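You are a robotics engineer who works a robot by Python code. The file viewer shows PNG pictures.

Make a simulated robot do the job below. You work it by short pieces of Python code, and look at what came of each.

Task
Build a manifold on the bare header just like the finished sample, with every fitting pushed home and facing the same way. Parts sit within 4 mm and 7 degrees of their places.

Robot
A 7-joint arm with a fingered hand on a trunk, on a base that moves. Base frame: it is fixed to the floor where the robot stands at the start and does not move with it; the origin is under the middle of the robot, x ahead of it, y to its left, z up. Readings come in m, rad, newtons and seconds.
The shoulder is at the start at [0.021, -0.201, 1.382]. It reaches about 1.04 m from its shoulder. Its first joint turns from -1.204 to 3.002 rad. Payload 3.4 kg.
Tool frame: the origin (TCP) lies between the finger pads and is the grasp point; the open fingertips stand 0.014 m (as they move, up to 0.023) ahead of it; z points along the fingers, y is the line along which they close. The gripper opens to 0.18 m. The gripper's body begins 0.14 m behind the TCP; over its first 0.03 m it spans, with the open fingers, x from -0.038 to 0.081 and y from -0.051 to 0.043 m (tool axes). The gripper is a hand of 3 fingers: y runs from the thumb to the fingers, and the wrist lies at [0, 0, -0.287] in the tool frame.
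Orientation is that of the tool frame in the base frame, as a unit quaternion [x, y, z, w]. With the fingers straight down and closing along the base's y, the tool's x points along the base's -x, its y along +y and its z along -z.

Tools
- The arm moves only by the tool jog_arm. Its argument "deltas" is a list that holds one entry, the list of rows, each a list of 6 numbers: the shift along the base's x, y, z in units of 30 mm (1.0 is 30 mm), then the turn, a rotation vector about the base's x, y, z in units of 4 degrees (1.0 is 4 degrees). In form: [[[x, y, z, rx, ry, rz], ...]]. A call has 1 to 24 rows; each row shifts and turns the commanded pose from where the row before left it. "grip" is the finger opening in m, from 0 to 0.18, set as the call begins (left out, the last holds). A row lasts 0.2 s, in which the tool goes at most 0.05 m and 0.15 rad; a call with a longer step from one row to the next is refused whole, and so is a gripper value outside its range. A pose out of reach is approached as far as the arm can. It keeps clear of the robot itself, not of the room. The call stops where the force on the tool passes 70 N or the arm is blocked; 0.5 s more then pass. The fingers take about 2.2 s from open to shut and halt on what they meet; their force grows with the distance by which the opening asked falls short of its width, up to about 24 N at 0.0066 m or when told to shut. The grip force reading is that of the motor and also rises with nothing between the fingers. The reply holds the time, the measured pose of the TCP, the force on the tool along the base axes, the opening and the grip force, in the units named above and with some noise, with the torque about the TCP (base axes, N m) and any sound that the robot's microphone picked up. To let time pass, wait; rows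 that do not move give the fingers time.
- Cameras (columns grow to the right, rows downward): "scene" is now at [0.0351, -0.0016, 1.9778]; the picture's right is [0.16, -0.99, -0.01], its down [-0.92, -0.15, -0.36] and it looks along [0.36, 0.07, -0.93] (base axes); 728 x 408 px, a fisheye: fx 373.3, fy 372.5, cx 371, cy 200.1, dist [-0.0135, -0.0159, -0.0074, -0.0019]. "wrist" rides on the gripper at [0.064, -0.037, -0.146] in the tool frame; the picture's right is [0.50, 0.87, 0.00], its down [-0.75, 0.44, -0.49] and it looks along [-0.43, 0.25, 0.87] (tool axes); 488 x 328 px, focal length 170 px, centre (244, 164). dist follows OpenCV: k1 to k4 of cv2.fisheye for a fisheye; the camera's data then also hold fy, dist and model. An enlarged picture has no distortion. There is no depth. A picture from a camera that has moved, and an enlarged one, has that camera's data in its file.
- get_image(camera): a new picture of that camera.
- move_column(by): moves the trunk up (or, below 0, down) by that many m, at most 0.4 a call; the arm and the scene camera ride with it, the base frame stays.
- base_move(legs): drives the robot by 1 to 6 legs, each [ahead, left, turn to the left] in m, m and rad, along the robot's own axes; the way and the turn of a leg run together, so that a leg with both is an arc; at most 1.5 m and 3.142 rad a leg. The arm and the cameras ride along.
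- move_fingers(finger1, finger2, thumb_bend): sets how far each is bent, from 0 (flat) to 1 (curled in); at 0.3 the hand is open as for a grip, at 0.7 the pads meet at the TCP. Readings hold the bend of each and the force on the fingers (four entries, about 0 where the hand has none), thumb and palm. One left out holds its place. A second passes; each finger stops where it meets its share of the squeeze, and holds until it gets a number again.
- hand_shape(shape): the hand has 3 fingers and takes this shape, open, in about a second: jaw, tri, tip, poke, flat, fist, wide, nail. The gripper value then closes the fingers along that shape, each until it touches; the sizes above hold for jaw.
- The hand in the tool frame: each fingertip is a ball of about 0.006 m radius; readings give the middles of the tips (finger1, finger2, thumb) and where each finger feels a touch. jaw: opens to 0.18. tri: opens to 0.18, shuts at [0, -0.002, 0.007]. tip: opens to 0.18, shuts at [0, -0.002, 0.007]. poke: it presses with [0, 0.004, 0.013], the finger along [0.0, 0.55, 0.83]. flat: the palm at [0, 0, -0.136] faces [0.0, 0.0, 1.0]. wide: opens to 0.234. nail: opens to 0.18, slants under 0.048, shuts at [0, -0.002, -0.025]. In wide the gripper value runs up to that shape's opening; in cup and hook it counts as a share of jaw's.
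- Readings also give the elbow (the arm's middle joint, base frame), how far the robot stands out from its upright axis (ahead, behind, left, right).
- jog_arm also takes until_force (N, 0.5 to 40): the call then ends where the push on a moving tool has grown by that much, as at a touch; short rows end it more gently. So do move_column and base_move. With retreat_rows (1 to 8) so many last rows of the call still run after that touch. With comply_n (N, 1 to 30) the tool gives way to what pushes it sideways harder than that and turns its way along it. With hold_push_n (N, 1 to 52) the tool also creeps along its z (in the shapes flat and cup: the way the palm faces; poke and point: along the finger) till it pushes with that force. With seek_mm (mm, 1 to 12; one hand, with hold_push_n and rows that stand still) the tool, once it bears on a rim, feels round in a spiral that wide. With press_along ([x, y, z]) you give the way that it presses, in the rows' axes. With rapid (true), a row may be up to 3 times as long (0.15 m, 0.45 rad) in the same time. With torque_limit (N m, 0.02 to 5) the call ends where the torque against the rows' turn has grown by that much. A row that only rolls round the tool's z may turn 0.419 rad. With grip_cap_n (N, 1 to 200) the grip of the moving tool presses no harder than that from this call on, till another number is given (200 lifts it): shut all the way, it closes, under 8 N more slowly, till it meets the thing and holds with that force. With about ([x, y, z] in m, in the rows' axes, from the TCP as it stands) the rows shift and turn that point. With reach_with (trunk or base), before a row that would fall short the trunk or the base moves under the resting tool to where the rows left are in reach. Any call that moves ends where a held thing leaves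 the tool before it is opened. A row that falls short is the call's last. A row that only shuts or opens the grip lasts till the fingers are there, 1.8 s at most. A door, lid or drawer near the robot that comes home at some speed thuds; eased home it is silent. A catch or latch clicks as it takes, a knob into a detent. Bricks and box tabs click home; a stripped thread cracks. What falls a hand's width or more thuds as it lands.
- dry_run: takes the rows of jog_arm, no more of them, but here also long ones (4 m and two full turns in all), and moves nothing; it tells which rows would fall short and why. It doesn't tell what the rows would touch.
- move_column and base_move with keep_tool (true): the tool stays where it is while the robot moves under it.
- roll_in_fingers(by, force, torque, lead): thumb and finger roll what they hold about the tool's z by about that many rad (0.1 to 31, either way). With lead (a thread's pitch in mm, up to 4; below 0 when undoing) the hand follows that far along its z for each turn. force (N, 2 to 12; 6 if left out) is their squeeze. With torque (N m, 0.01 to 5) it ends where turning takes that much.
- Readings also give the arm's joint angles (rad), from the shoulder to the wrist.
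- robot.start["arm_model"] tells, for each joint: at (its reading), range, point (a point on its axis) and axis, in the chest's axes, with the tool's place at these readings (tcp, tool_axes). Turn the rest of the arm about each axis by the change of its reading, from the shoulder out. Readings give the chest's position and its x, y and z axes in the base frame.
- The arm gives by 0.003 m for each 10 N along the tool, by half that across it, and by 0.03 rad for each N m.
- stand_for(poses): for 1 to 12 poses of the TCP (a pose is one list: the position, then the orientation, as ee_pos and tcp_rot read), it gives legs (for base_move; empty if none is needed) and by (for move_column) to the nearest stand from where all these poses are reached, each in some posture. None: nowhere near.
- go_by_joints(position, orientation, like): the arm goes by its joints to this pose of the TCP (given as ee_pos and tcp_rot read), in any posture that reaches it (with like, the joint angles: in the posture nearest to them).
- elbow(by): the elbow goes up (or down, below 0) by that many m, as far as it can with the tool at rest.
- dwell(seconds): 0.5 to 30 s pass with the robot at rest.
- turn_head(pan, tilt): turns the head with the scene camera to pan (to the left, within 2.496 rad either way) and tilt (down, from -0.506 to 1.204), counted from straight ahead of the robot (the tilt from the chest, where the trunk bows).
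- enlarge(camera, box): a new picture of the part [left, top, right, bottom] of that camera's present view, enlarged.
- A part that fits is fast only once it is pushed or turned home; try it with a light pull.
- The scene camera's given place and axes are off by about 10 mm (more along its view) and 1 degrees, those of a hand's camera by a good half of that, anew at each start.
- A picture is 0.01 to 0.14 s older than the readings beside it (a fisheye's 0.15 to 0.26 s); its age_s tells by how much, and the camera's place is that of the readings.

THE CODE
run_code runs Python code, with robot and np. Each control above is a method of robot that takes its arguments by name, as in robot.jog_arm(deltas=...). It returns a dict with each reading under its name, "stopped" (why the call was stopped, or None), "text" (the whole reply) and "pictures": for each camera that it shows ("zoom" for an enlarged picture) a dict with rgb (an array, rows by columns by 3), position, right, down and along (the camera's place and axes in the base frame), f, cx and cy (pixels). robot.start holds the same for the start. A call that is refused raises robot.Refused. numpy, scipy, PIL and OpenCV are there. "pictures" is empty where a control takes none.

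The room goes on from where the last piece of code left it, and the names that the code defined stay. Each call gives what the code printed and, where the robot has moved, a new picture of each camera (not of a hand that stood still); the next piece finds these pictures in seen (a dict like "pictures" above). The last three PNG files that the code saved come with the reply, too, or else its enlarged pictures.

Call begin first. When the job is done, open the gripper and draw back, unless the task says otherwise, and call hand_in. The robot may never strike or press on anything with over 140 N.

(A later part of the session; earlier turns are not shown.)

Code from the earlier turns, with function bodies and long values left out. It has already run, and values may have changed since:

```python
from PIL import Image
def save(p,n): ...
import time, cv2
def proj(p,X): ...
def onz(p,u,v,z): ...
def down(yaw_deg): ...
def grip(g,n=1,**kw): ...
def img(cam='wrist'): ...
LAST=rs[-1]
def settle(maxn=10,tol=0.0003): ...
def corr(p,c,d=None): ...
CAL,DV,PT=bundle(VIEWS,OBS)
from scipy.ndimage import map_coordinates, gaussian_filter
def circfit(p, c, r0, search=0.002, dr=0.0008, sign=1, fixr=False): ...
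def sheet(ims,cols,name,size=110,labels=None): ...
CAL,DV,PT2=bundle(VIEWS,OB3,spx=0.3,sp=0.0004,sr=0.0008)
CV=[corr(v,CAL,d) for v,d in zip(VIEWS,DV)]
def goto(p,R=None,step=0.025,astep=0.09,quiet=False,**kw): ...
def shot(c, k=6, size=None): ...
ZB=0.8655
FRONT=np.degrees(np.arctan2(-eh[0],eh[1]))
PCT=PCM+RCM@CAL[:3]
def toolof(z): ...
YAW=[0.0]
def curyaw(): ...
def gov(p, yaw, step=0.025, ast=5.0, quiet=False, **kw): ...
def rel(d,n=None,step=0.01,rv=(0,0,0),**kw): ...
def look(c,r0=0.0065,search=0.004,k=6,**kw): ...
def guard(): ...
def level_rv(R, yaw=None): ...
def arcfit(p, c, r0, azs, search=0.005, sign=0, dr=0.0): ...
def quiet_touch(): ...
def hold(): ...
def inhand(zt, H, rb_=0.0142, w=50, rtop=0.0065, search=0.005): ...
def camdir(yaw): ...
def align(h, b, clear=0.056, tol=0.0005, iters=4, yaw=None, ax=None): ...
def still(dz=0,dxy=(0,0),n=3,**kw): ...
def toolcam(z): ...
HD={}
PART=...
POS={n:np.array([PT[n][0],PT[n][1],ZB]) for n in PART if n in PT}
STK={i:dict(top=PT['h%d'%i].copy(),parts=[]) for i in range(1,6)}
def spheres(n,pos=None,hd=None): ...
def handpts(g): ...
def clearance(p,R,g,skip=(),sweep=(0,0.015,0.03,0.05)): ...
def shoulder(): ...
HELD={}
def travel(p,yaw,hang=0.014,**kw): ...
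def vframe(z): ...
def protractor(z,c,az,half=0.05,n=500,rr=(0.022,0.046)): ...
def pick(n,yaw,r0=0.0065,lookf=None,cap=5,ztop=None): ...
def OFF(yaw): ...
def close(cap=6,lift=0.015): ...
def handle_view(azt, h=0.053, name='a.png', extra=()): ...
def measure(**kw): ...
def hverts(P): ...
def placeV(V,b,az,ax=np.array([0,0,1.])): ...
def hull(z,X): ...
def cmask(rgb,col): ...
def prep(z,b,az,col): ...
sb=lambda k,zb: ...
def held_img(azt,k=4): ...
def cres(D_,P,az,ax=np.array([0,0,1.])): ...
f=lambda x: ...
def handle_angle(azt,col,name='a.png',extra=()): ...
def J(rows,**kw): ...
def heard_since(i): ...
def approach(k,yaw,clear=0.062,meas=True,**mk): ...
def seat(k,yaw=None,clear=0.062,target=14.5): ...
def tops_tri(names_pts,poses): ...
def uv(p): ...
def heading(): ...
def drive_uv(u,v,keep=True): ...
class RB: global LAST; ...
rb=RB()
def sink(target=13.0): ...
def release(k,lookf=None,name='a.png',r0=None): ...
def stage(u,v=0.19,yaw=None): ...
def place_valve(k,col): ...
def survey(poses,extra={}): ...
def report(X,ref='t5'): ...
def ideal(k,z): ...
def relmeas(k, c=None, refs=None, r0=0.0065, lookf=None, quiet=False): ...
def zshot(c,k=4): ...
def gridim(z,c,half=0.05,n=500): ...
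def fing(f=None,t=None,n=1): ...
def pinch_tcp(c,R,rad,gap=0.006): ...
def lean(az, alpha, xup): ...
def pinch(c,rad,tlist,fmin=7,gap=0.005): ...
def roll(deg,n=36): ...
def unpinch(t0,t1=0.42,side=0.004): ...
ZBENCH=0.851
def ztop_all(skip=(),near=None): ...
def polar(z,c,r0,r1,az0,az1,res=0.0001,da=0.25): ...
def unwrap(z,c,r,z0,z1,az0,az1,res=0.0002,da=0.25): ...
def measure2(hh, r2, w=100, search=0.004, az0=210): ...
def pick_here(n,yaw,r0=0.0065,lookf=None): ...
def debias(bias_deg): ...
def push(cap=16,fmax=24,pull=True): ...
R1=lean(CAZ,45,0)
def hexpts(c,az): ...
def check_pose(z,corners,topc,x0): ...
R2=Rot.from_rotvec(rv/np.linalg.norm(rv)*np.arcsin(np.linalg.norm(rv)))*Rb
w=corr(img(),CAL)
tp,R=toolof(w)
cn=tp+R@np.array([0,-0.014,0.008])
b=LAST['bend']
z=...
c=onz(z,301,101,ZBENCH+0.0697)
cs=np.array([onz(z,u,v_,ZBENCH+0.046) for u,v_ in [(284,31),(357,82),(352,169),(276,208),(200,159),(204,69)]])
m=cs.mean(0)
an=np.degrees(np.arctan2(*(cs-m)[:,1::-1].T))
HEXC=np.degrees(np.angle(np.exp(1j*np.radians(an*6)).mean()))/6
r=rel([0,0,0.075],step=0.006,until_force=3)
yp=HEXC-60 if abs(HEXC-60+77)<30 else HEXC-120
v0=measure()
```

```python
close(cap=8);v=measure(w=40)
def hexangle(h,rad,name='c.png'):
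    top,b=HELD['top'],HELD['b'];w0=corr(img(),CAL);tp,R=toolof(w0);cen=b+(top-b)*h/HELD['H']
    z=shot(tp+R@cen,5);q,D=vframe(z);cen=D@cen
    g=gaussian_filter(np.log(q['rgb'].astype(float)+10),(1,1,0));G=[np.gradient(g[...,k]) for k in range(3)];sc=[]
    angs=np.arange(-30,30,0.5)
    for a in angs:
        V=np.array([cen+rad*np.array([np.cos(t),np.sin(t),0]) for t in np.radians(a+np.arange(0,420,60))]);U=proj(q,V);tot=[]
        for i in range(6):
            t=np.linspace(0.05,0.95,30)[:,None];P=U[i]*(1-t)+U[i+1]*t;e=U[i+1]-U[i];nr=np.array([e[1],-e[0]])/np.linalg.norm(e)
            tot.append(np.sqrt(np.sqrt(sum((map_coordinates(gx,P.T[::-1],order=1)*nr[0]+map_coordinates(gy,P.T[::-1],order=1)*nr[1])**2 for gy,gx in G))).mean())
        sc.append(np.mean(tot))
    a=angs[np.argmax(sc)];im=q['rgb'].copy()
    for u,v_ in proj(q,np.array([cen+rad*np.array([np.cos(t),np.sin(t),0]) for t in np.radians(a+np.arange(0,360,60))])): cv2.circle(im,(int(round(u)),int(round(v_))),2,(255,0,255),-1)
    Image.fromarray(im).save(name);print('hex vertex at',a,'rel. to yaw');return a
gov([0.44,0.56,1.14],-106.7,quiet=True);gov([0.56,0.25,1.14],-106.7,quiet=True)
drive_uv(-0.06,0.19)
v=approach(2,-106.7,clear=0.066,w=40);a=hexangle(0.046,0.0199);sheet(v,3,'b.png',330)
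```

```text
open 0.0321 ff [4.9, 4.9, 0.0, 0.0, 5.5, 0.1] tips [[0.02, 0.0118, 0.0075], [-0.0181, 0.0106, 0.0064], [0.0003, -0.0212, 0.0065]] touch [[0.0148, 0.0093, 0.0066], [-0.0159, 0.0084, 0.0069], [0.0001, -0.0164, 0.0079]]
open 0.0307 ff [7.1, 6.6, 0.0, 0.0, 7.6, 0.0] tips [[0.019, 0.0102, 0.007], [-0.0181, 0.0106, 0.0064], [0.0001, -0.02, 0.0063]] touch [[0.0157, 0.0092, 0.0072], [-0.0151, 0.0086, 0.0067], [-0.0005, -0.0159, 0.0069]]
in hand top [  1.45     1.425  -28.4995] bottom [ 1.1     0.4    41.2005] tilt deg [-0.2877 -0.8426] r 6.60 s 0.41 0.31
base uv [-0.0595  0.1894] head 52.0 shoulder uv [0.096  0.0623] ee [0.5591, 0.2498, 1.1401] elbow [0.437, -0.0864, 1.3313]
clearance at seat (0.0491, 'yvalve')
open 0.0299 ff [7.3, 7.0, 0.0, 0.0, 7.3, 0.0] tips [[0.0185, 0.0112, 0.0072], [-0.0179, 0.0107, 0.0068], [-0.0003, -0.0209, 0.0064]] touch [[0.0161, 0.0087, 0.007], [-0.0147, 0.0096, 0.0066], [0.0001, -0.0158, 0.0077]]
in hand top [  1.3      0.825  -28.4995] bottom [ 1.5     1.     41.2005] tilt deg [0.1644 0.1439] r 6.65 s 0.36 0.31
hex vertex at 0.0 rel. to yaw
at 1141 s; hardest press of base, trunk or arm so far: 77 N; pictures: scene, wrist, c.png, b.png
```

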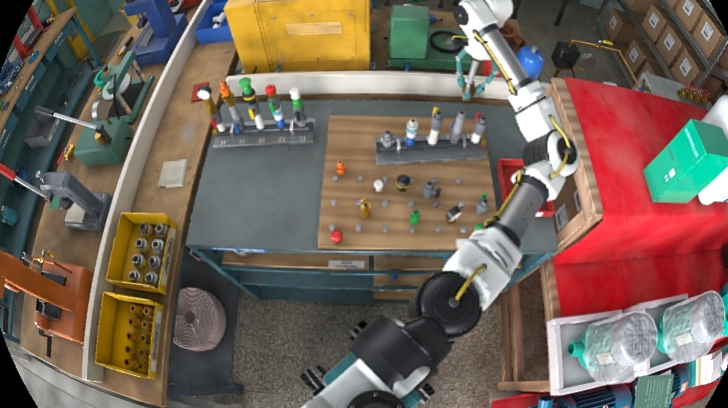

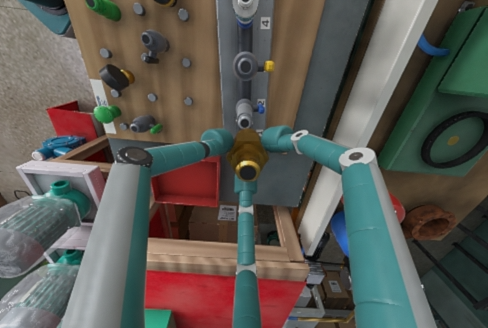

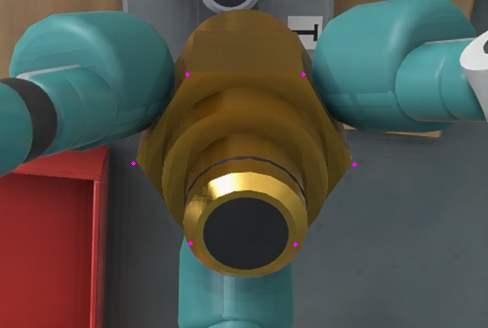

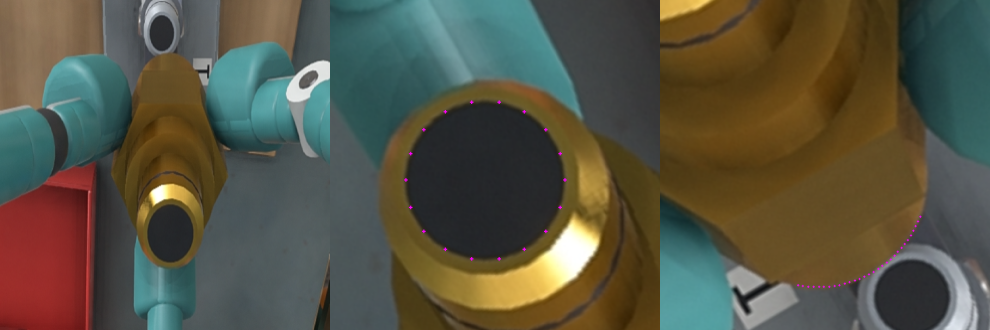

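```python
dep=seat(2,-106.7,clear=0.066)
if dep>5 and push(): z=release(2)
print(LAST['chest position'])
```

```text
look [0.7329 0.007  1.0511] r 6.65 s 0.45 tool [0.7337 0.0059 1.1582] in tool mm [  0.9006  -1.7846 107.1577]
   err mm [-2.1102 -0.0421  0.039 ] deg [ 0.0697  0.5054 -0.1472]
look [0.733  0.0061 1.0511] r 6.60 s 0.40 tool [0.7315 0.0053 1.1586] in tool mm [  1.4919   1.573  107.5336]
   err mm [ 0.2447 -0.2068 -0.3345] deg [-0.0567 -0.0483  0.2256]
!! jog_arm stopped in row 13: the force on the tool changed by as much as was ask
depth 3.7 [-0.12, 0.36, -0.35]
!! jog_arm stopped in row 5: the force on the tool changed by as much as was aske
depth 5.7 [-0.07, 0.46, -0.3]
  >> heard: snap
  push 6.1:0.6 4.5:3.4 7.6:2.5 8.7:2.8 8.7:3.4 8.5:5.0 9.0:6.9 9.1:8.5 9.5:8.9 10.5:10.4 11.4:12.1 11.8:13.4 15.6:11.7 [0.42, -0.58, 11.73]
  pull: depth 14.8 [-0.59, -0.27, -4.64]
  again: depth 13.9 [0.5, -0.46, 4.65]
snap True [-0.04, 0.09, 2.94]
look [0.7322 0.0045 1.1065] r 6.75 s 0.37 tool [0.7318 0.0047 1.1337] in tool mm [-0.0417  0.5681 27.1946]
top off spigot mm [-0.85 -1.6 ]
[-0.0755, 0.1798, 1.3048]
at 1180 s; hardest press of base, trunk or arm so far: 77 N; pictures: scene, wrist, a.png
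```

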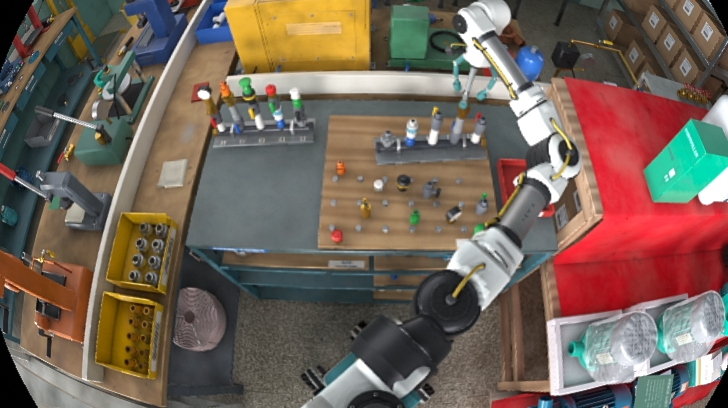

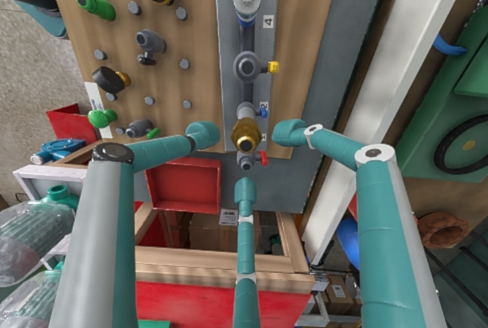

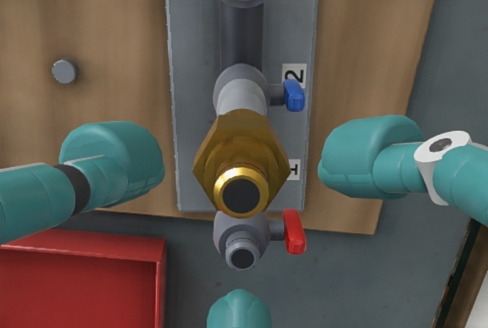

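```python
stage(-0.10,yaw=-47)
n='reg';c=POS[n]+[0,0,0.0693]
travel(c+[0,0,0.028],-47,grip=0.064)
cc,tp,R,z,vis,s=look(c)
b,r,s,v2=arcfit(z,cc-[0,0,0.0245],0.0205,np.linspace(-47+210-120,-47+210+120,80),dr=0.0008);print(b,r,s)
sheet([np.clip(z['rgb']*2.2,0,255).astype(np.uint8),np.clip(vis*2.2,0,255).astype(np.uint8),v2],3,'a.png',420)
```

```text
base uv [-0.0981  0.1938] head 52.0 shoulder uv [0.0571 0.0633] ee [0.5939, 0.1458, 1.1559] elbow [0.3796, -0.1254, 1.3164]
look [0.5484 0.1585 0.9338] r 6.60 s 0.11 tool [0.5488 0.1586 0.9615] in tool mm [ 0.1971 -0.2952 27.7245]
[0.5501 0.1576 0.9093] 0.020900000000000002 0.4538091918210759
at 1194 s; hardest press of base, trunk or arm so far: 77 N; pictures: scene, wrist, a.png
```

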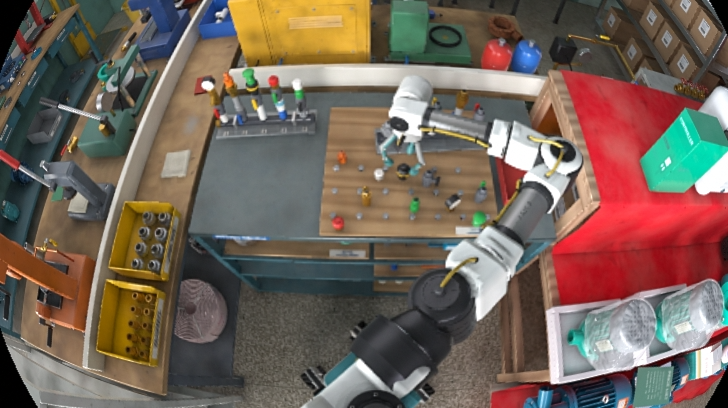

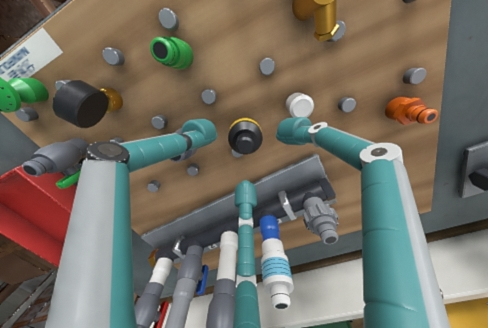

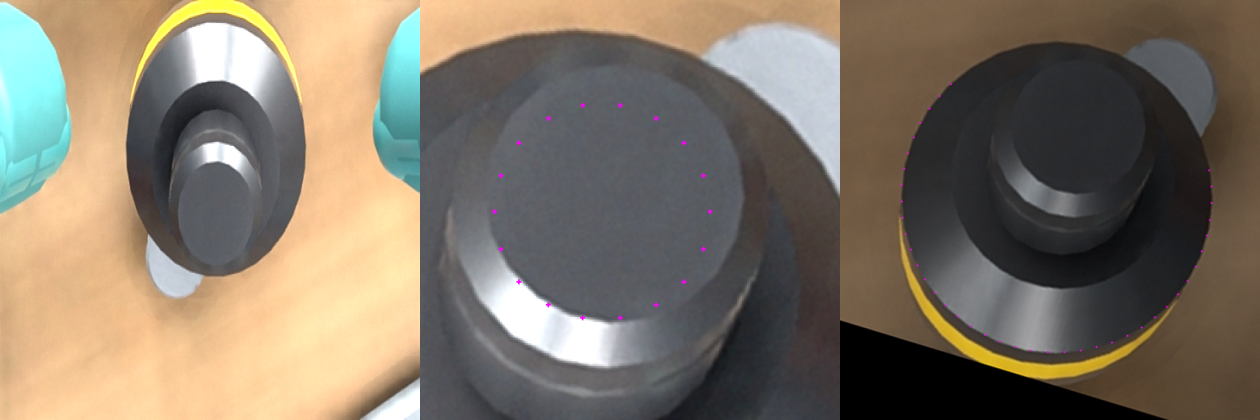

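```python
_circfit=circfit
def circfit(p,c,r0,search=0.002,dr=0.0008,sign=None,fixr=False):
    if sign is None: sign=1 if abs(r0-0.00655)<0.0002 or r0<0.005 else 0
    return _circfit(p,c,r0,search,dr,sign,fixr)
POS['reg']=np.array([0.5498,0.1576,POS['reg'][2]])
pick_here('reg',-47,r0=0.0078);v0=measure();close(cap=7);v=measure();sheet([np.clip(x*1.8,0,255).astype(np.uint8) for x in v0[1:]+v],5,'a.png',290)
```

```text
look [0.5489 0.1575 0.9338] r 7.80 s 0.22 tool [0.5485 0.1565 0.9614] in tool mm [ 0.5718  0.957  27.6408]
look [0.549  0.1568 0.9338] r 7.80 s 0.19 tool [0.548  0.1561 0.9103] in tool mm [ -0.1589   1.2599 -23.4846]
look [0.5493 0.1572 0.9338] r 7.75 s 0.20 tool [0.55   0.1562 0.9095] in tool mm [  1.2139   0.3458 -24.2527]
in hand top [  0.95     0.675  -24.2527] bottom [-5.      4.9    45.0473] tilt deg [-4.9193  3.4931] r 8.05 s 0.20 0.32
open 0.0378 ff [6.6, 6.3, 0.0, 0.0, 6.6, 0.1] tips [[0.0212, 0.0122, 0.0077], [-0.0222, 0.0133, 0.0067], [0.0006, -0.0223, 0.007]] touch [[0.0178, 0.0114, 0.0065], [-0.0187, 0.0119, 0.0066], [0.0001, -0.0181, 0.007]]
open 0.0375 ff [7.2, 6.7, 0.0, 0.1, 5.8, 0.0] tips [[0.0222, 0.0137, 0.0072], [-0.0221, 0.0137, 0.0061], [0.0006, -0.0223, 0.007]] touch [[0.0176, 0.0115, 0.0067], [-0.0192, 0.0124, 0.0071], [0.0, -0.0191, 0.0071]]
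in hand top [  0.475    1.8    -24.2527] bottom [ 0.5     0.5    45.0473] tilt deg [ 0.0207 -1.0748] r 7.80 s 0.20 0.37
at 1207 s; hardest press of base, trunk or arm so far: 77 N; pictures: scene, wrist, a.png
```

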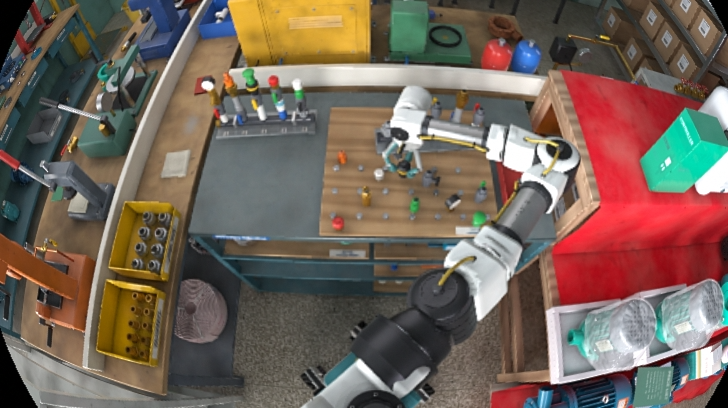

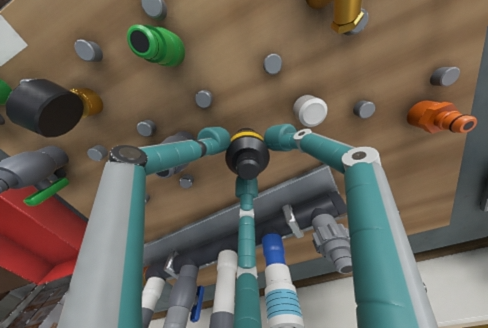

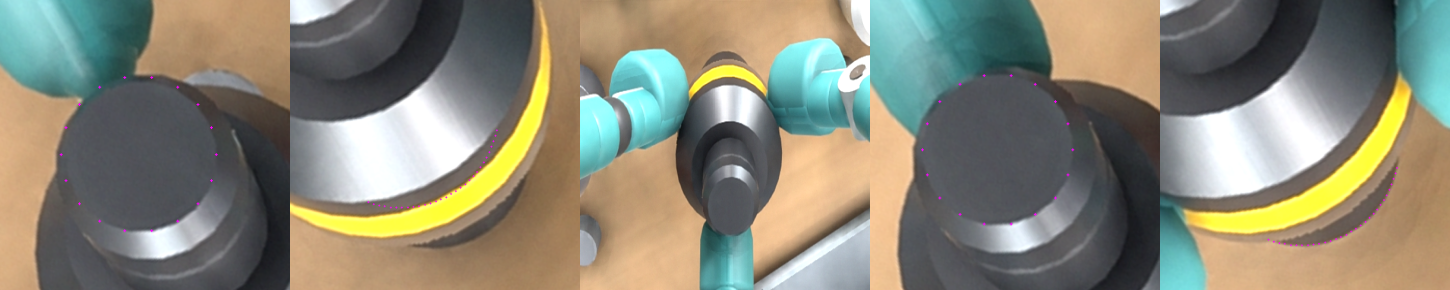

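```python
keep=(HELD['top'].copy(),HELD['b'].copy())
v=approach(3,-47,clear=0.075,search=0.0025,w=35);sheet([np.clip(x*1.8,0,255).astype(np.uint8) for x in v],3,'b.png',330)
if np.linalg.norm(HELD['b']-keep[1])>0.0012: HELD['b']=keep[1];print('kept earlier bottom')
dep=seat(3,-47,clear=0.075)
if dep>3.5 and push(): z=release(3)
```

```text
clearance at seat (0.0342, 'check')
open 0.0365 ff [5.4, 5.3, 0.0, 0.0, 3.6, 0.0] tips [[0.021, 0.0133, 0.0071], [-0.0225, 0.0134, 0.0073], [0.0004, -0.0233, 0.007]] touch [[0.0177, 0.0112, 0.0067], [-0.019, 0.0123, 0.0075], [-0.001, -0.0196, 0.0066]]
in hand top [  0.6      0.95   -24.2527] bottom [ 0.2     1.3    45.0473] tilt deg [-0.3307  0.2894] r 7.80 s 0.20 0.28
look [0.716  0.0769 1.0511] r 6.65 s 0.36 tool [0.7137 0.0761 1.1707] in tool mm [ -0.7724   2.9688 119.5375]
   err mm [ 1.8412 -0.23    0.4998] deg [0.3414 0.2512 0.0752]
look [0.7175 0.0769 1.0511] r 6.60 s 0.36 tool [0.718  0.0759 1.17  ] in tool mm [  0.258   0.605 118.918]
   err mm [-1.0125 -0.0371  1.1373] deg [-0.164   0.0496 -0.3103]
look [0.718  0.0783 1.0511] r 6.70 s 0.36 tool [0.7161 0.0771 1.1724] in tool mm [ -1.0281   2.418  121.2592]
   err mm [ 1.3934  0.1207 -1.2162] deg [-0.0898  0.1532 -0.2544]
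look [0.7166 0.0762 1.0511] r 6.65 s 0.36 tool [0.7167 0.0748 1.1714] in tool mm [  0.2926   1.1858 120.2361]
   err mm [-0.6031  0.3344 -0.1826] deg [-0.1368  0.0581 -0.2266]
look [0.7173 0.0776 1.0511] r 6.65 s 0.36 tool [0.7161 0.0762 1.1714] in tool mm [ -0.4582   1.9921 120.2932]
   err mm [ 0.7843  0.3743 -0.244 ] deg [-0.1529  0.1947 -0.2629]
depth 13.4 [-1.51, 0.15, 1.53]
  >> heard: snap
  push 14.7:2.3 14.7:4.8 14.9:6.7 15.0:8.8 [-1.67, 0.33, 8.83]
  pull: depth 14.7 [-1.77, 0.28, -4.93]
  again: depth 15.6 [-0.55, 0.02, 4.89]
snap True [-0.31, 0.64, 2.27]
look [0.7213 0.0773 1.1061] r 7.85 s 0.22 tool [0.7192 0.0762 1.1351] in tool mm [-0.7     2.3065 28.9805]
top off spigot mm [ 3.95 -0.3 ]
at 1249 s; hardest press of base, trunk or arm so far: 77 N; pictures: scene, wrist, b.png, a.png
```

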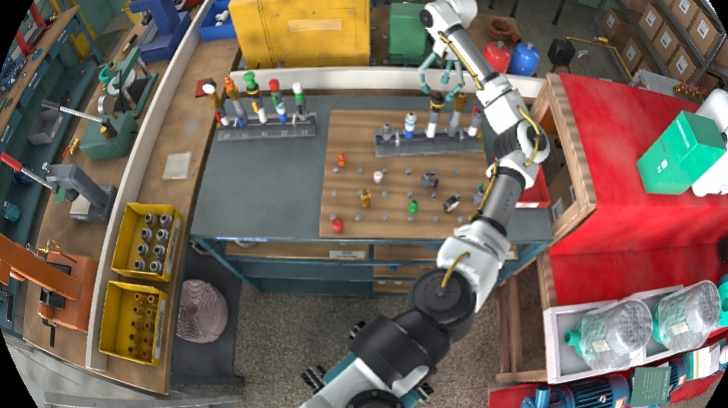

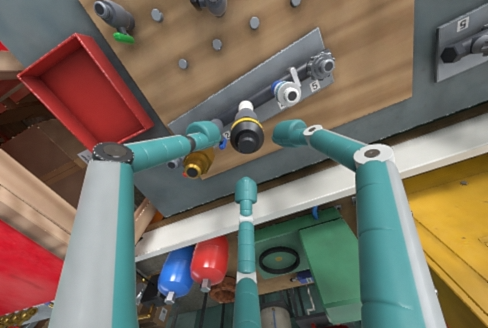

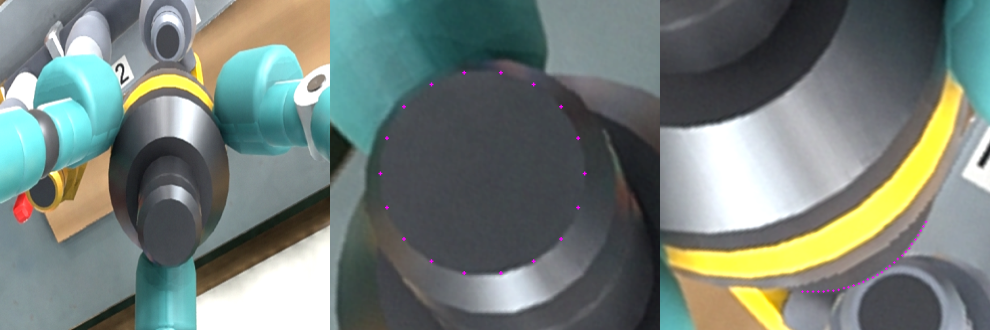

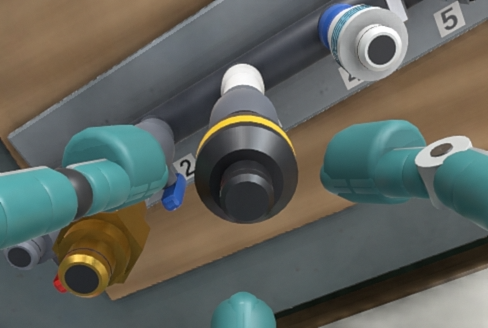

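```python
STK[3]['top'][:2]=[0.7208,0.0773];STK[3]['r0']=0.0078
def edge_angle(q,b_,ax_,az0,V,span=14):
    g=gaussian_filter(np.log(q['rgb'].astype(float)+10),(1.2,1.2,0));G=[np.gradient(g[...,k]) for k in range(3)];sc=[];angs=az0+np.arange(-span,span+.1,0.5)
    for a in angs:
        U=hull(q,placeV(V,b_,a,ax_)).astype(float);tot=[]
        for i in range(len(U)):
            e=U[(i+1)%len(U)]-U[i];L=np.linalg.norm(e)
            if L<1: continue
            t=(np.arange(int(L))+0.5)[:,None]/int(L);P=U[i]+e*t;nr=np.array([e[1],-e[0]])/L
            tot.append(np.sqrt(np.sqrt(sum((map_coordinates(gx,P.T[::-1],order=1)*nr[0]+map_coordinates(gy,P.T[::-1],order=1)*nr[1])**2 for gy,gx in G))))
        sc.append(np.concatenate(tot).mean())
    sc=gaussian_filter(np.array(sc),1.5);return angs[np.argmax(sc)],sc.max()/np.median(sc)
HP2=np.array([27.6,37.6,6.0,12.0,55.0,1.6,2.0])
_ha=handle_angle
def handle_angle(azt,col,name='a.png',extra=()):
    if col!='k': return _ha(azt,col,name,extra)
    q,b_,ax_=held_img(azt);azt,s=edge_angle(q,b_,ax_,azt,hverts(HP2),span=HELD.get('span',14));print('handle (edges) at',azt,'%.2f'%s)
    im=np.clip(q['rgb']*1.6,0,255).astype(np.uint8);cv2.polylines(im,[(hull(q,placeV(hverts(HP2),b_,azt,ax_))*16).astype(np.int32)],True,(255,0,255),1,cv2.LINE_AA,4)
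    Image.fromarray(np.hstack([im]+[cv2.resize(e,(328,328)) for e in extra])).save(name);HELD['az']=azt;return azt
for i in (0,1,3,4): print(edge_angle(CV[i],np.array([*PT['kvalve'][:2],ZB]),np.array([0,0,1.]),-102,hverts(HP2)))
pick('kvalve',-73);close();v=measure();handle_angle(330,'k','a.png',v[1:])
```

```text
(np.float64(-102.5), np.float64(1.426624063845098))
(np.float64(-103.0), np.float64(1.5500783168324945))
(np.float64(-102.0), np.float64(1.7519138033229684))
(np.float64(-102.5), np.float64(1.688362651776509))
clearance (0.0411, 'gauge')
look [0.5365 0.0785 0.9338] r 6.65 s 0.39 tool [0.537  0.0791 0.9626] in tool mm [-0.4575 -0.5887 28.7877]
look [0.5376 0.0789 0.9338] r 6.65 s 0.39 tool [0.5377 0.0776 0.9619] in tool mm [ 1.1634  0.3001 28.0702]
look [0.5375 0.0788 0.9338] r 6.65 s 0.39 tool [0.5377 0.0776 0.9619] in tool mm [ 1.1236  0.2415 28.0671]
look [0.5368 0.0787 0.9338] r 6.65 s 0.42 tool [0.5368 0.0773 0.9076] in tool mm [  1.415    0.481  -26.2182]
look [0.5368 0.0786 0.9338] r 6.65 s 0.41 tool [0.5369 0.0771 0.9076] in tool mm [  1.4827   0.4537 -26.2173]
look [0.5362 0.0801 0.9338] r 6.60 s 0.41 tool [0.5361 0.0789 0.9059] in tool mm [  1.1931   0.4135 -27.8971]
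open 0.0325 ff [4.5, 4.3, 0.0, 0.1, 4.3, 0.1] tips [[0.0202, 0.0114, 0.0071], [-0.0184, 0.0112, 0.0074], [-0.0005, -0.0213, 0.0068]] touch [[0.0171, 0.01, 0.0065], [-0.015, 0.009, 0.0074], [0.0006, -0.0172, 0.0072]]
open 0.0325 ff [3.9, 4.3, 0.1, 0.1, 3.9, 0.1] tips [[0.0202, 0.0114, 0.0071], [-0.0184, 0.0112, 0.0074], [0.0003, -0.0225, 0.0074]] touch [[0.0166, 0.0103, 0.0071], [-0.0155, 0.0096, 0.0068], [-0.0004, -0.0174, 0.0067]]
in hand top [  2.2      0.     -27.8971] bottom [ 2.1     0.5    41.4029] tilt deg [-0.0827  0.4134] r 6.55 s 0.40 0.23
handle (edges) at 332.5 2.07
at 1269 s; hardest press of base, trunk or arm so far: 77 N; pictures: scene, wrist, a.png
```

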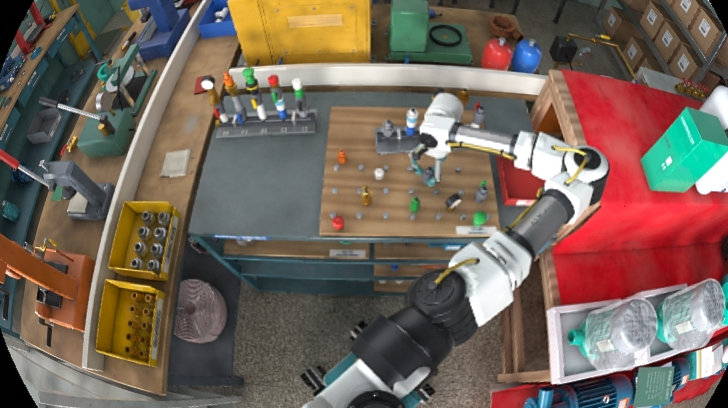

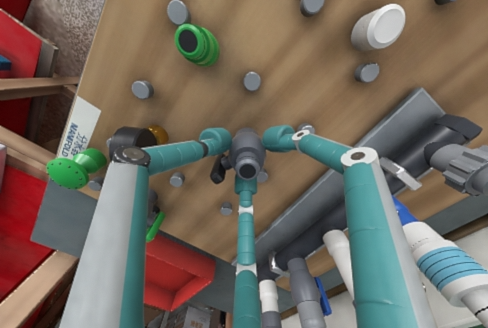

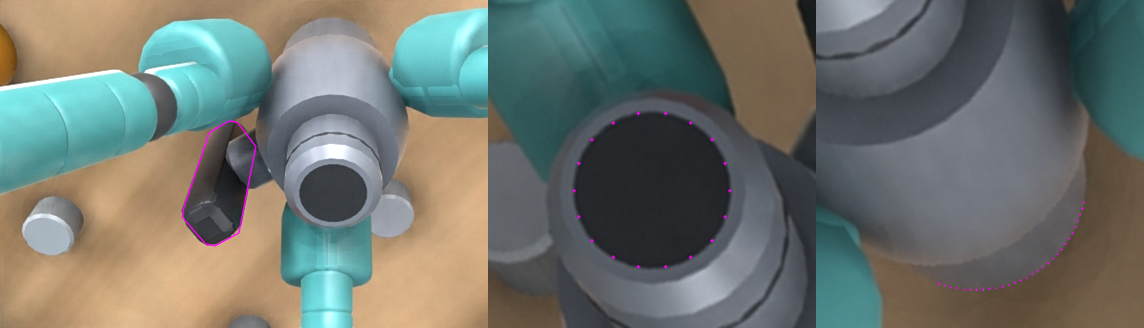

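```python
def place_valve(k,col):
    yw=FRONT-HELD['az'];yw=(yw+200)%360-200
    v=approach(k,yw,search=0.003);handle_angle(HELD['az'],col,'b.png',v[1:]);yw=(FRONT-HELD['az']+200)%360-200
    dep=seat(k,yw)
    assert dep>3
    v=measure(search=0.003);handle_angle(HELD['az'],col,'b.png',v[1:]);e=(HELD['az']+curyaw()-FRONT+180)%360-180;print('handle error',e)
    assert abs(e)<3.5
    assert push()
    v=measure(search=0.003);handle_angle(HELD['az'],col,'b.png',v[1:]);e=(HELD['az']+curyaw()-FRONT+180)%360-180;print('handle error',e)
    return release(k)
HELD['span']=6
z=place_valve(5,'k')
```

```text
clearance at seat (0.0183, 'filt')
open 0.0318 ff [4.1, 4.4, 0.0, 0.1, 3.4, 0.0] tips [[0.0202, 0.0114, 0.0071], [-0.0197, 0.0116, 0.0085], [-0.0001, -0.0216, 0.0064]] touch [[0.016, 0.0097, 0.0067], [-0.0154, 0.0103, 0.008], [-0.0003, -0.017, 0.0071]]
in hand top [  2.35     0.375  -27.8971] bottom [ 2.4     0.5    41.4029] tilt deg [0.0413 0.1033] r 6.55 s 0.32 0.32
handle (edges) at 333.0 1.90
look [0.6825 0.2243 0.9684] r 6.65 s 0.35 tool [0.683  0.2272 1.0706] in tool mm [  2.2196  -2.1431 102.2039]
   err mm [ 1.5273 -1.6351  1.196 ] deg [-0.1813 -0.2633 -0.8567]
look [0.6819 0.2248 0.9684] r 6.65 s 0.30 tool [0.6841 0.2256 1.0711] in tool mm [  2.3911   1.4751 102.6992]
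   err mm [-0.1377  0.4272  0.6948] deg [0.1501 0.2127 0.0502]
!! jog_arm stopped in row 13: the force on the tool changed by as much as was ask
depth 3.5 [-0.4, -0.18, 0.05]
!! jog_arm stopped in row 5: the force on the tool changed by as much as was aske
depth 4.0 [-0.54, -0.22, 1.06]
in hand top [  0.7      0.4    -27.8971] bottom [ 2.9     0.9    41.4029] tilt deg [1.8189 0.4134] r 6.60 s 0.31 0.30
handle (edges) at 333.5 1.98
handle error 0.3603847410540766
  >> heard: snap
  push 4.2:1.7 5.5:4.2 5.8:5.3 6.7:3.5 7.2:4.9 9.7:6.4 9.9:7.2 9.8:8.2 10.3:10.0 9.7:11.4 10.0:12.0 10.6:13.5 11.1:15.1 14.9:12.4 [-0.28, -0.56, 12.44]
  pull: depth 12.5 [-0.51, 0.01, -4.85]
  again: depth 15.2 [0.87, -0.1, 4.16]
snap True [0.85, -1.23, 2.97]
in hand top [  0.875    1.775  -27.8971] bottom [ 2.8     1.1    41.4029] tilt deg [ 1.5915 -0.5581] r 6.65 s 0.31 0.29
handle (edges) at 333.5 1.85
handle error 0.36001087534305043
look [0.6816 0.225  1.0234] r 6.65 s 0.31 tool [0.6839 0.225  1.052 ] in tool mm [ 1.7438  1.6816 28.6515]
top off spigot mm [-0.275  0.2  ]
at 1321 s; hardest press of base, trunk or arm so far: 77 N; pictures: scene, wrist, b.png, a.png
```

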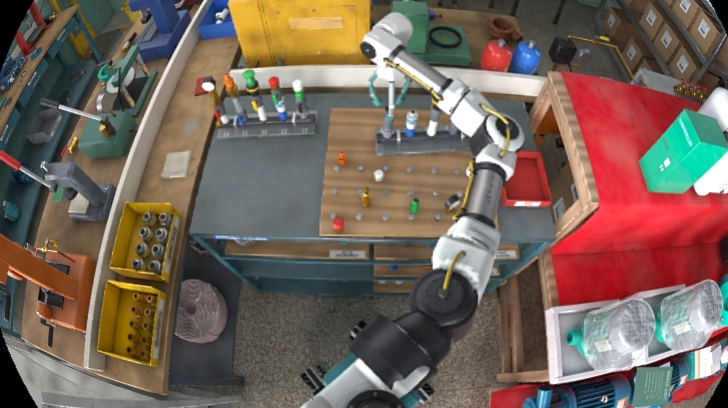

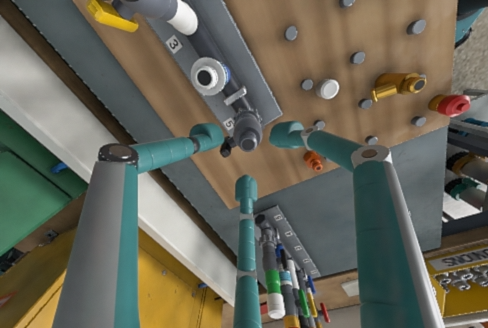

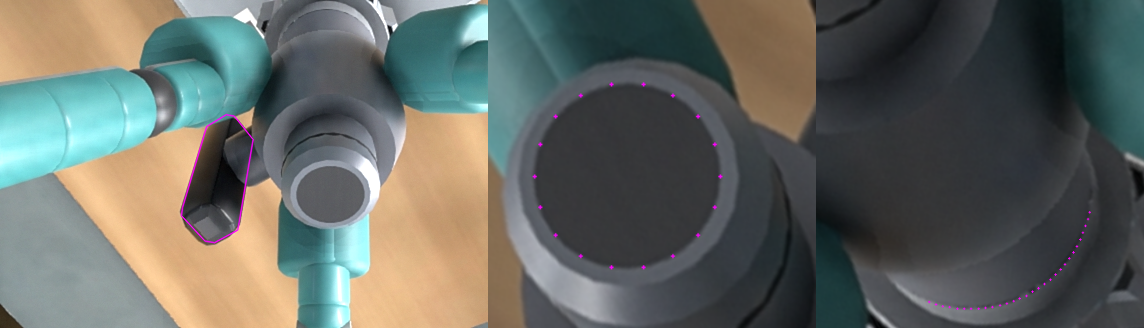

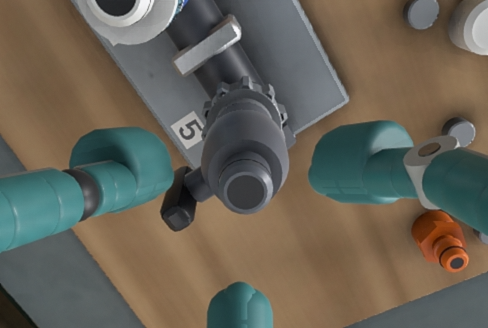

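```python
print(clearance(STK[4]['top']+[0,0,0.028],down(-77),0.05,skip=['gvalve','filt','bcoup']))
pick('gvalve',-96.5);close();v=measure(search=0.003);handle_angle(90,'g','a.png',v[1:])
```

```text
(0.0091, 'reg')
clearance (0.0201, 'sprink')
look [ 0.5052 -0.0951  0.9338] r 6.65 s 0.41 tool [ 0.5053 -0.0934  0.9623] in tool mm [-1.5912  0.106  28.4732]
look [ 0.5047 -0.0949  0.9338] r 6.60 s 0.41 tool [ 0.5041 -0.0959  0.9609] in tool mm [ 1.0297  0.4441 27.1123]
look [ 0.5047 -0.0949  0.9338] r 6.60 s 0.41 tool [ 0.5041 -0.0957  0.9609] in tool mm [ 0.9674  0.4538 27.1069]
look [ 0.5052 -0.095   0.9338] r 6.65 s 0.43 tool [ 0.5042 -0.0955  0.9089] in tool mm [  0.4669   0.9555 -24.9272]
look [ 0.5042 -0.095   0.9338] r 6.65 s 0.43 tool [ 0.5036 -0.0957  0.9067] in tool mm [  0.9915   0.3964 -27.072 ]
look [ 0.5051 -0.0944  0.9338] r 6.65 s 0.43 tool [ 0.5047 -0.0955  0.906 ] in tool mm [  1.1778   0.3878 -27.7504]
open 0.0335 ff [4.1, 4.0, 0.1, 0.1, 3.9, 0.0] tips [[0.0189, 0.0113, 0.0062], [-0.0194, 0.0113, 0.007], [0.0002, -0.022, 0.0066]] touch [[0.0152, 0.0082, 0.0067], [-0.0159, 0.0103, 0.0068], [0.0003, -0.0172, 0.0071]]
open 0.0335 ff [3.9, 3.8, 0.0, 0.0, 3.5, 0.1] tips [[0.0189, 0.0113, 0.0062], [-0.0194, 0.0113, 0.007], [0.0002, -0.022, 0.0066]] touch [[0.0151, 0.0085, 0.0064], [-0.0154, 0.0105, 0.0076], [0.0006, -0.0171, 0.0064]]
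in hand top [  0.225    0.825  -27.7504] bottom [ 0.2    -0.7    41.5496] tilt deg [-0.0207 -1.2608] r 6.60 s 0.41 0.30
handle at 89.79236380654098 median res 1.3517996213653198
at 1347 s; hardest press of base, trunk or arm so far: 77 N; pictures: scene, wrist, a.png
```

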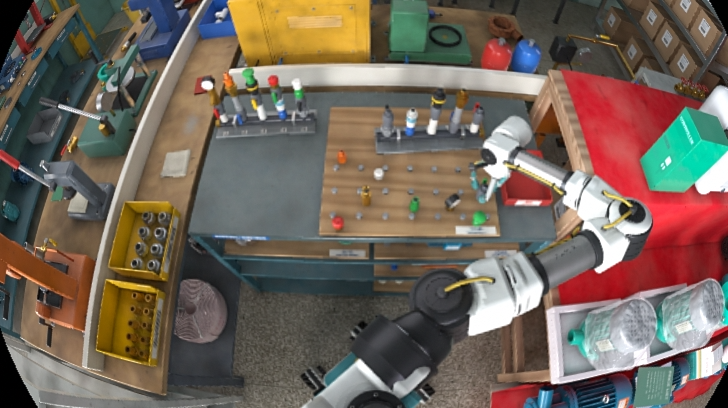

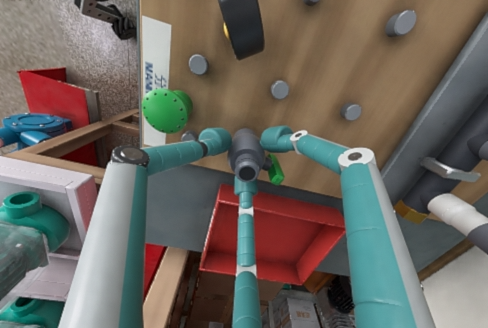

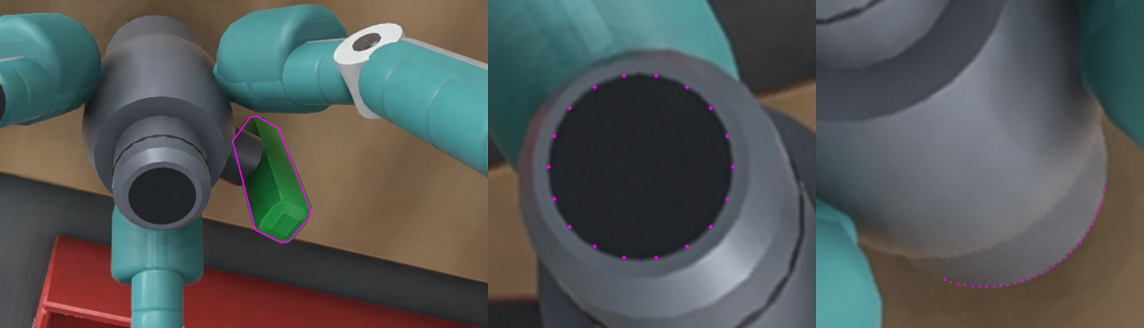

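```python
print(LAST['elbow'])
z=place_valve(4,'g')
```

```text
[0.209, -0.274, 1.3546]
clearance at seat (0.0095, 'reg')
open 0.0331 ff [3.5, 3.5, 0.0, 0.1, 2.8, 0.0] tips [[0.0188, 0.0098, 0.0067], [-0.0193, 0.0122, 0.0066], [0.0002, -0.022, 0.0066]] touch [[0.0148, 0.0098, 0.0072], [-0.0146, 0.0102, 0.0069], [-0.0002, -0.0167, 0.0069]]
in hand top [  0.275    0.45   -27.7504] bottom [ 0.1    -0.4    41.5496] tilt deg [-0.1447 -0.7028] r 6.65 s 0.38 0.36
handle at 91.6204616863731 median res 1.0596155163639374
look [0.6996 0.1514 1.0193] r 6.55 s 0.39 tool [0.6994 0.1522 1.1227] in tool mm [ -0.8663   0.5282 103.4474]
   err mm [ 0.1985 -1.0708  0.1023] deg [ 0.3748 -0.9026 -2.1525]
look [0.6993 0.1504 1.0193] r 6.55 s 0.44 tool [0.6993 0.1506 1.1227] in tool mm [ -0.6834  -1.228  103.4236]
   err mm [-0.0849 -0.4142  0.1181] deg [-0.1186 -0.0796  0.0322]
!! jog_arm stopped in row 15: the force on the tool changed by as much as was ask
depth 5.3 [-0.29, -0.06, 1.52]
in hand top [ -0.025    1.575  -27.7504] bottom [-0.1    -0.8    41.5496] tilt deg [-0.062  -1.9636] r 6.60 s 0.38 0.19
handle at 90.38064482310772 median res 1.1603896450166957
handle error -1.287829904120315
  >> heard: snap
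  push 6.0:2.5 6.2:3.5 5.3:4.8 8.7:3.6 8.2:4.1 8.7:5.3 9.4:7.7 9.6:8.2 10.2:9.6 10.7:10.9 11.5:11.4 13.2:13.3 13.7:14.3 15.6:12.4 [-0.98, -0.55, 12.37]
  pull: depth 15.9 [-1.97, 0.02, -4.8]
  again: depth 14.9 [-2.2, -2.09, 6.58]
snap True [-2.81, -0.84, 3.78]
in hand top [ -0.475    2.3    -27.7504] bottom [ 1.5    -2.2    41.5496] tilt deg [ 1.6329 -3.7205] r 6.70 s 0.38 0.33
handle at 89.13037844151113 median res 3.7816096609456062
handle error -2.5371722706293838
look [0.7004 0.1519 1.0743] r 6.70 s 0.38 tool [0.6989 0.1521 1.1034] in tool mm [-0.7127  1.1103 29.1029]
top off spigot mm [1.1 1.5]
at 1398 s; hardest press of base, trunk or arm so far: 77 N; pictures: scene, wrist, b.png, a.png
```

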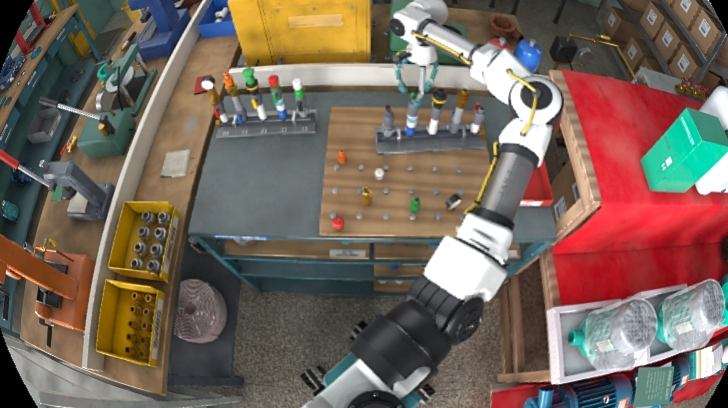

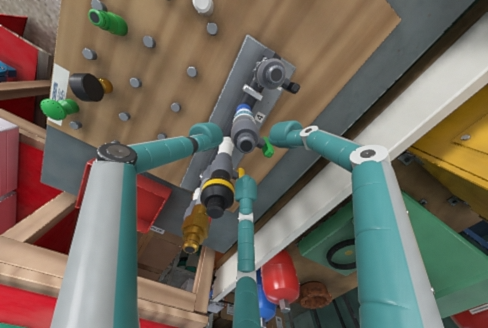

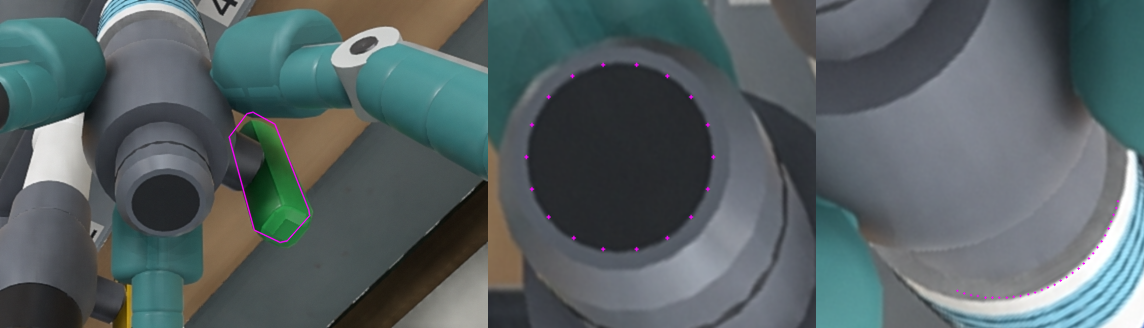

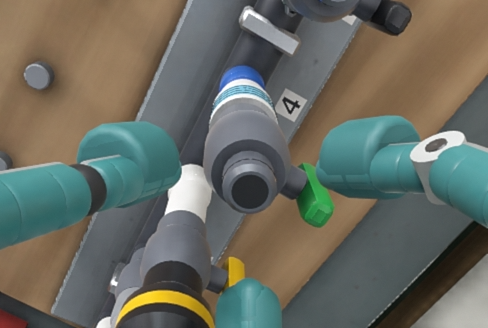

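```python
def nadir(c,yaw,above=0.035,k=4,trav=True):
    # camera straight over c, TCP 'above' over c
    off=down(yaw).as_matrix()@PCT;p=np.array([c[0]-off[0],c[1]-off[1],c[2]+above])
    if trav: travel(p,yaw,grip=0.12)
    else: gov(p,yaw,quiet=True);settle()
    return shot(c,k)
stage(-0.15,yaw=-20)
c=POS['strain']+[0,0,0.0693];zs1=nadir(c,-20,0.05,k=4);cc,r,s,_=circfit(zs1,c,0.0065,search=0.005);print(cc,s);POS['strain'][:2]=cc[:2]
c=POS['gauge']+[0,0,0.067];zg=nadir(c,-20,0.05,k=4,trav=False)
sheet([protractor(zs1,POS['strain']+[0,0,0.032],8,half=0.055,n=660,rr=(0,0.052)),gridim(zg,c-[0,0,0.023],0.04,660)],2,'a.png',660)
```

```text
base uv [-0.1516  0.1883] head 52.0 shoulder uv [0.0046 0.0603] ee [0.5488, 0.1378, 1.1563] elbow [0.3103, -0.1414, 1.3949]
[0.4417 0.2571 0.9338] 0.3822516039668492
at 1419 s; hardest press of base, trunk or arm so far: 77 N; pictures: scene, wrist, a.png
```

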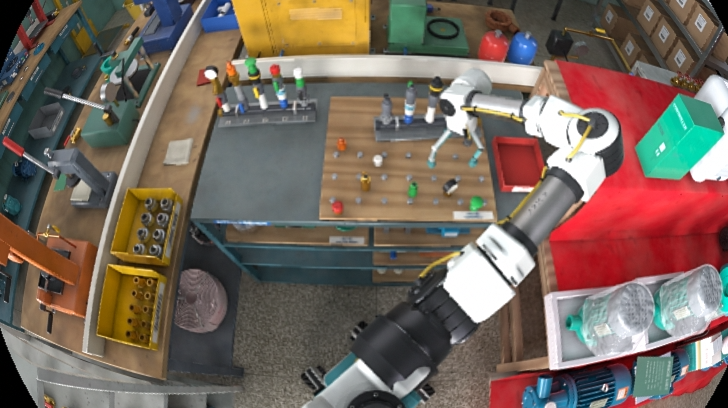

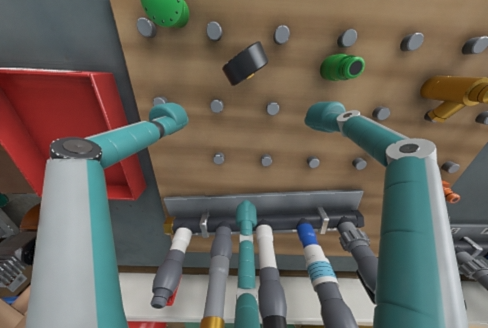

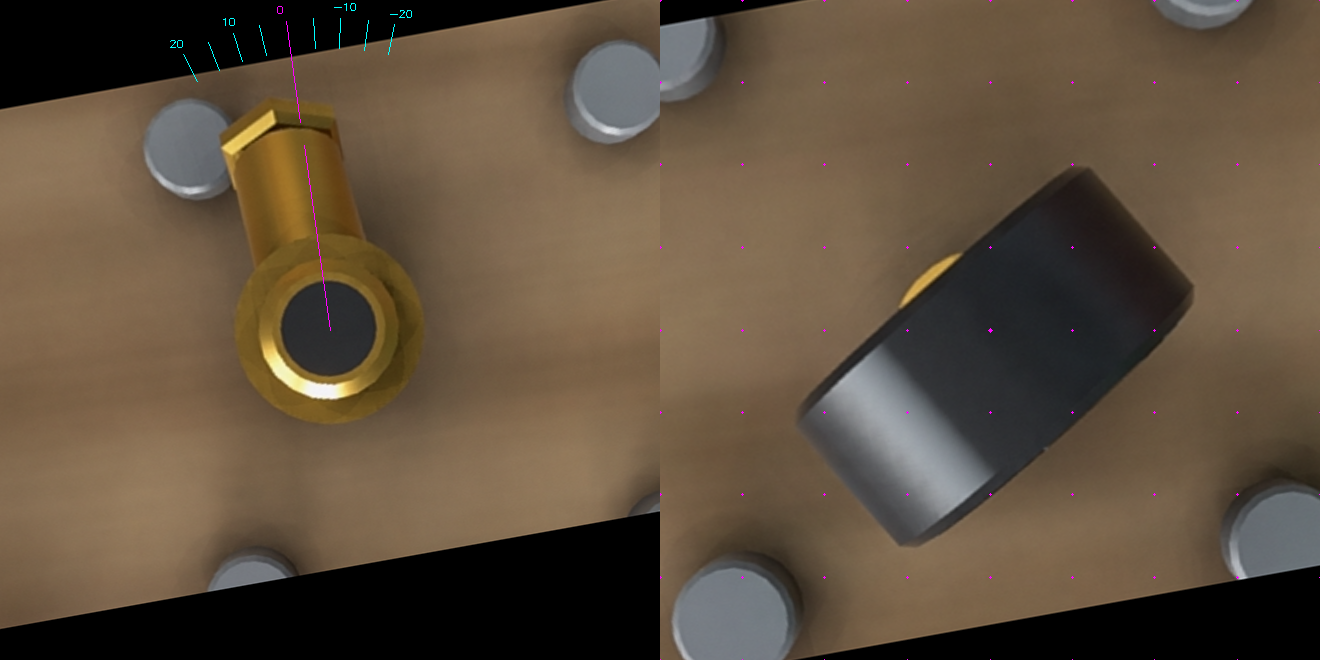

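```python
HD['strain']=14.2;HD['gauge']=221.2;POS['gauge'][:2]=[0.4622,-0.0036]
PART['strain']=(0.0693,0.053,0.0145,0.046)
pick('strain',14.2-90)
def vertex_view(azt,h,rad,name='a.png',extra=()):
    top,b=HELD['top'],HELD['b'];w0=corr(img(),CAL);tp,R=toolof(w0);D=down(0).as_matrix()
    cen=b+(top-b)*h/HELD['H'];a=np.radians(azt)
    z=shot(tp+R@(cen+D.T@np.array([np.cos(a),np.sin(a),0])*rad/2),4);q,D=vframe(z)
    return protractor(q,D@cen,azt,half=0.055,n=550,rr=(0,0.052))
v0=measure(search=0.003);p0=vertex_view(90,0.033,0.04);print('yaw',curyaw())
close(cap=8);v=measure(search=0.003);p1=vertex_view(90,0.033,0.04);sheet([p0,p1],2,'a.png',550);sheet(v,3,'b.png',330)
```

```text
clearance (0.0594, 'wcap')
look [0.4416 0.2566 0.9338] r 6.60 s 0.39 tool [0.444  0.257  0.9585] in tool mm [ 0.2828 -2.5806 24.7109]
look [0.4412 0.2581 0.9338] r 6.65 s 0.39 tool [0.4415 0.2572 0.9623] in tool mm [ 1.0179 -0.106  28.4823]
look [0.4412 0.2581 0.9338] r 6.60 s 0.39 tool [0.4415 0.2572 0.9623] in tool mm [ 1.0233 -0.1075 28.4845]
look [0.4399 0.2572 0.9338] r 6.60 s 0.38 tool [0.4384 0.2558 0.9175] in tool mm [  0.9356   1.8412 -16.2539]
look [0.441  0.2583 0.9338] r 6.65 s 0.38 tool [0.4407 0.2583 0.9177] in tool mm [ -0.0834   0.3168 -16.1207]
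look [0.4408 0.2588 0.9338] r 6.60 s 0.38 tool [0.4405 0.2575 0.9177] in tool mm [  1.2217   0.6207 -16.0551]
in hand top [  1.2      0.6    -16.0551] bottom [-3.      2.8    53.2449] tilt deg [-3.4725  1.8189] r 6.60 s 0.36 0.35
yaw -75.6192757714989
open 0.025 ff [7.4, 7.2, 0.0, 0.0, 6.3, 0.0] tips [[0.0159, 0.0089, 0.0076], [-0.0158, 0.0092, 0.0071], [-0.0007, -0.0172, 0.0069]] touch [[0.0131, 0.0077, 0.0073], [-0.012, 0.0068, 0.0069], [-0.0003, -0.0127, 0.007]]
open 0.0247 ff [7.2, 7.1, 0.1, 0.1, 6.5, 0.0] tips [[0.0159, 0.0089, 0.0076], [-0.0158, 0.0092, 0.0071], [-0.0007, -0.0172, 0.0069]] touch [[0.0131, 0.0079, 0.0071], [-0.012, 0.0071, 0.0072], [0.0003, -0.0127, 0.0066]]
in hand top [  1.075    0.75   -16.0551] bottom [-2.9     2.4    53.2449] tilt deg [-3.2864  1.3642] r 6.55 s 0.37 0.34
at 1441 s; hardest press of base, trunk or arm so far: 77 N; pictures: scene, wrist, a.png, b.png
```

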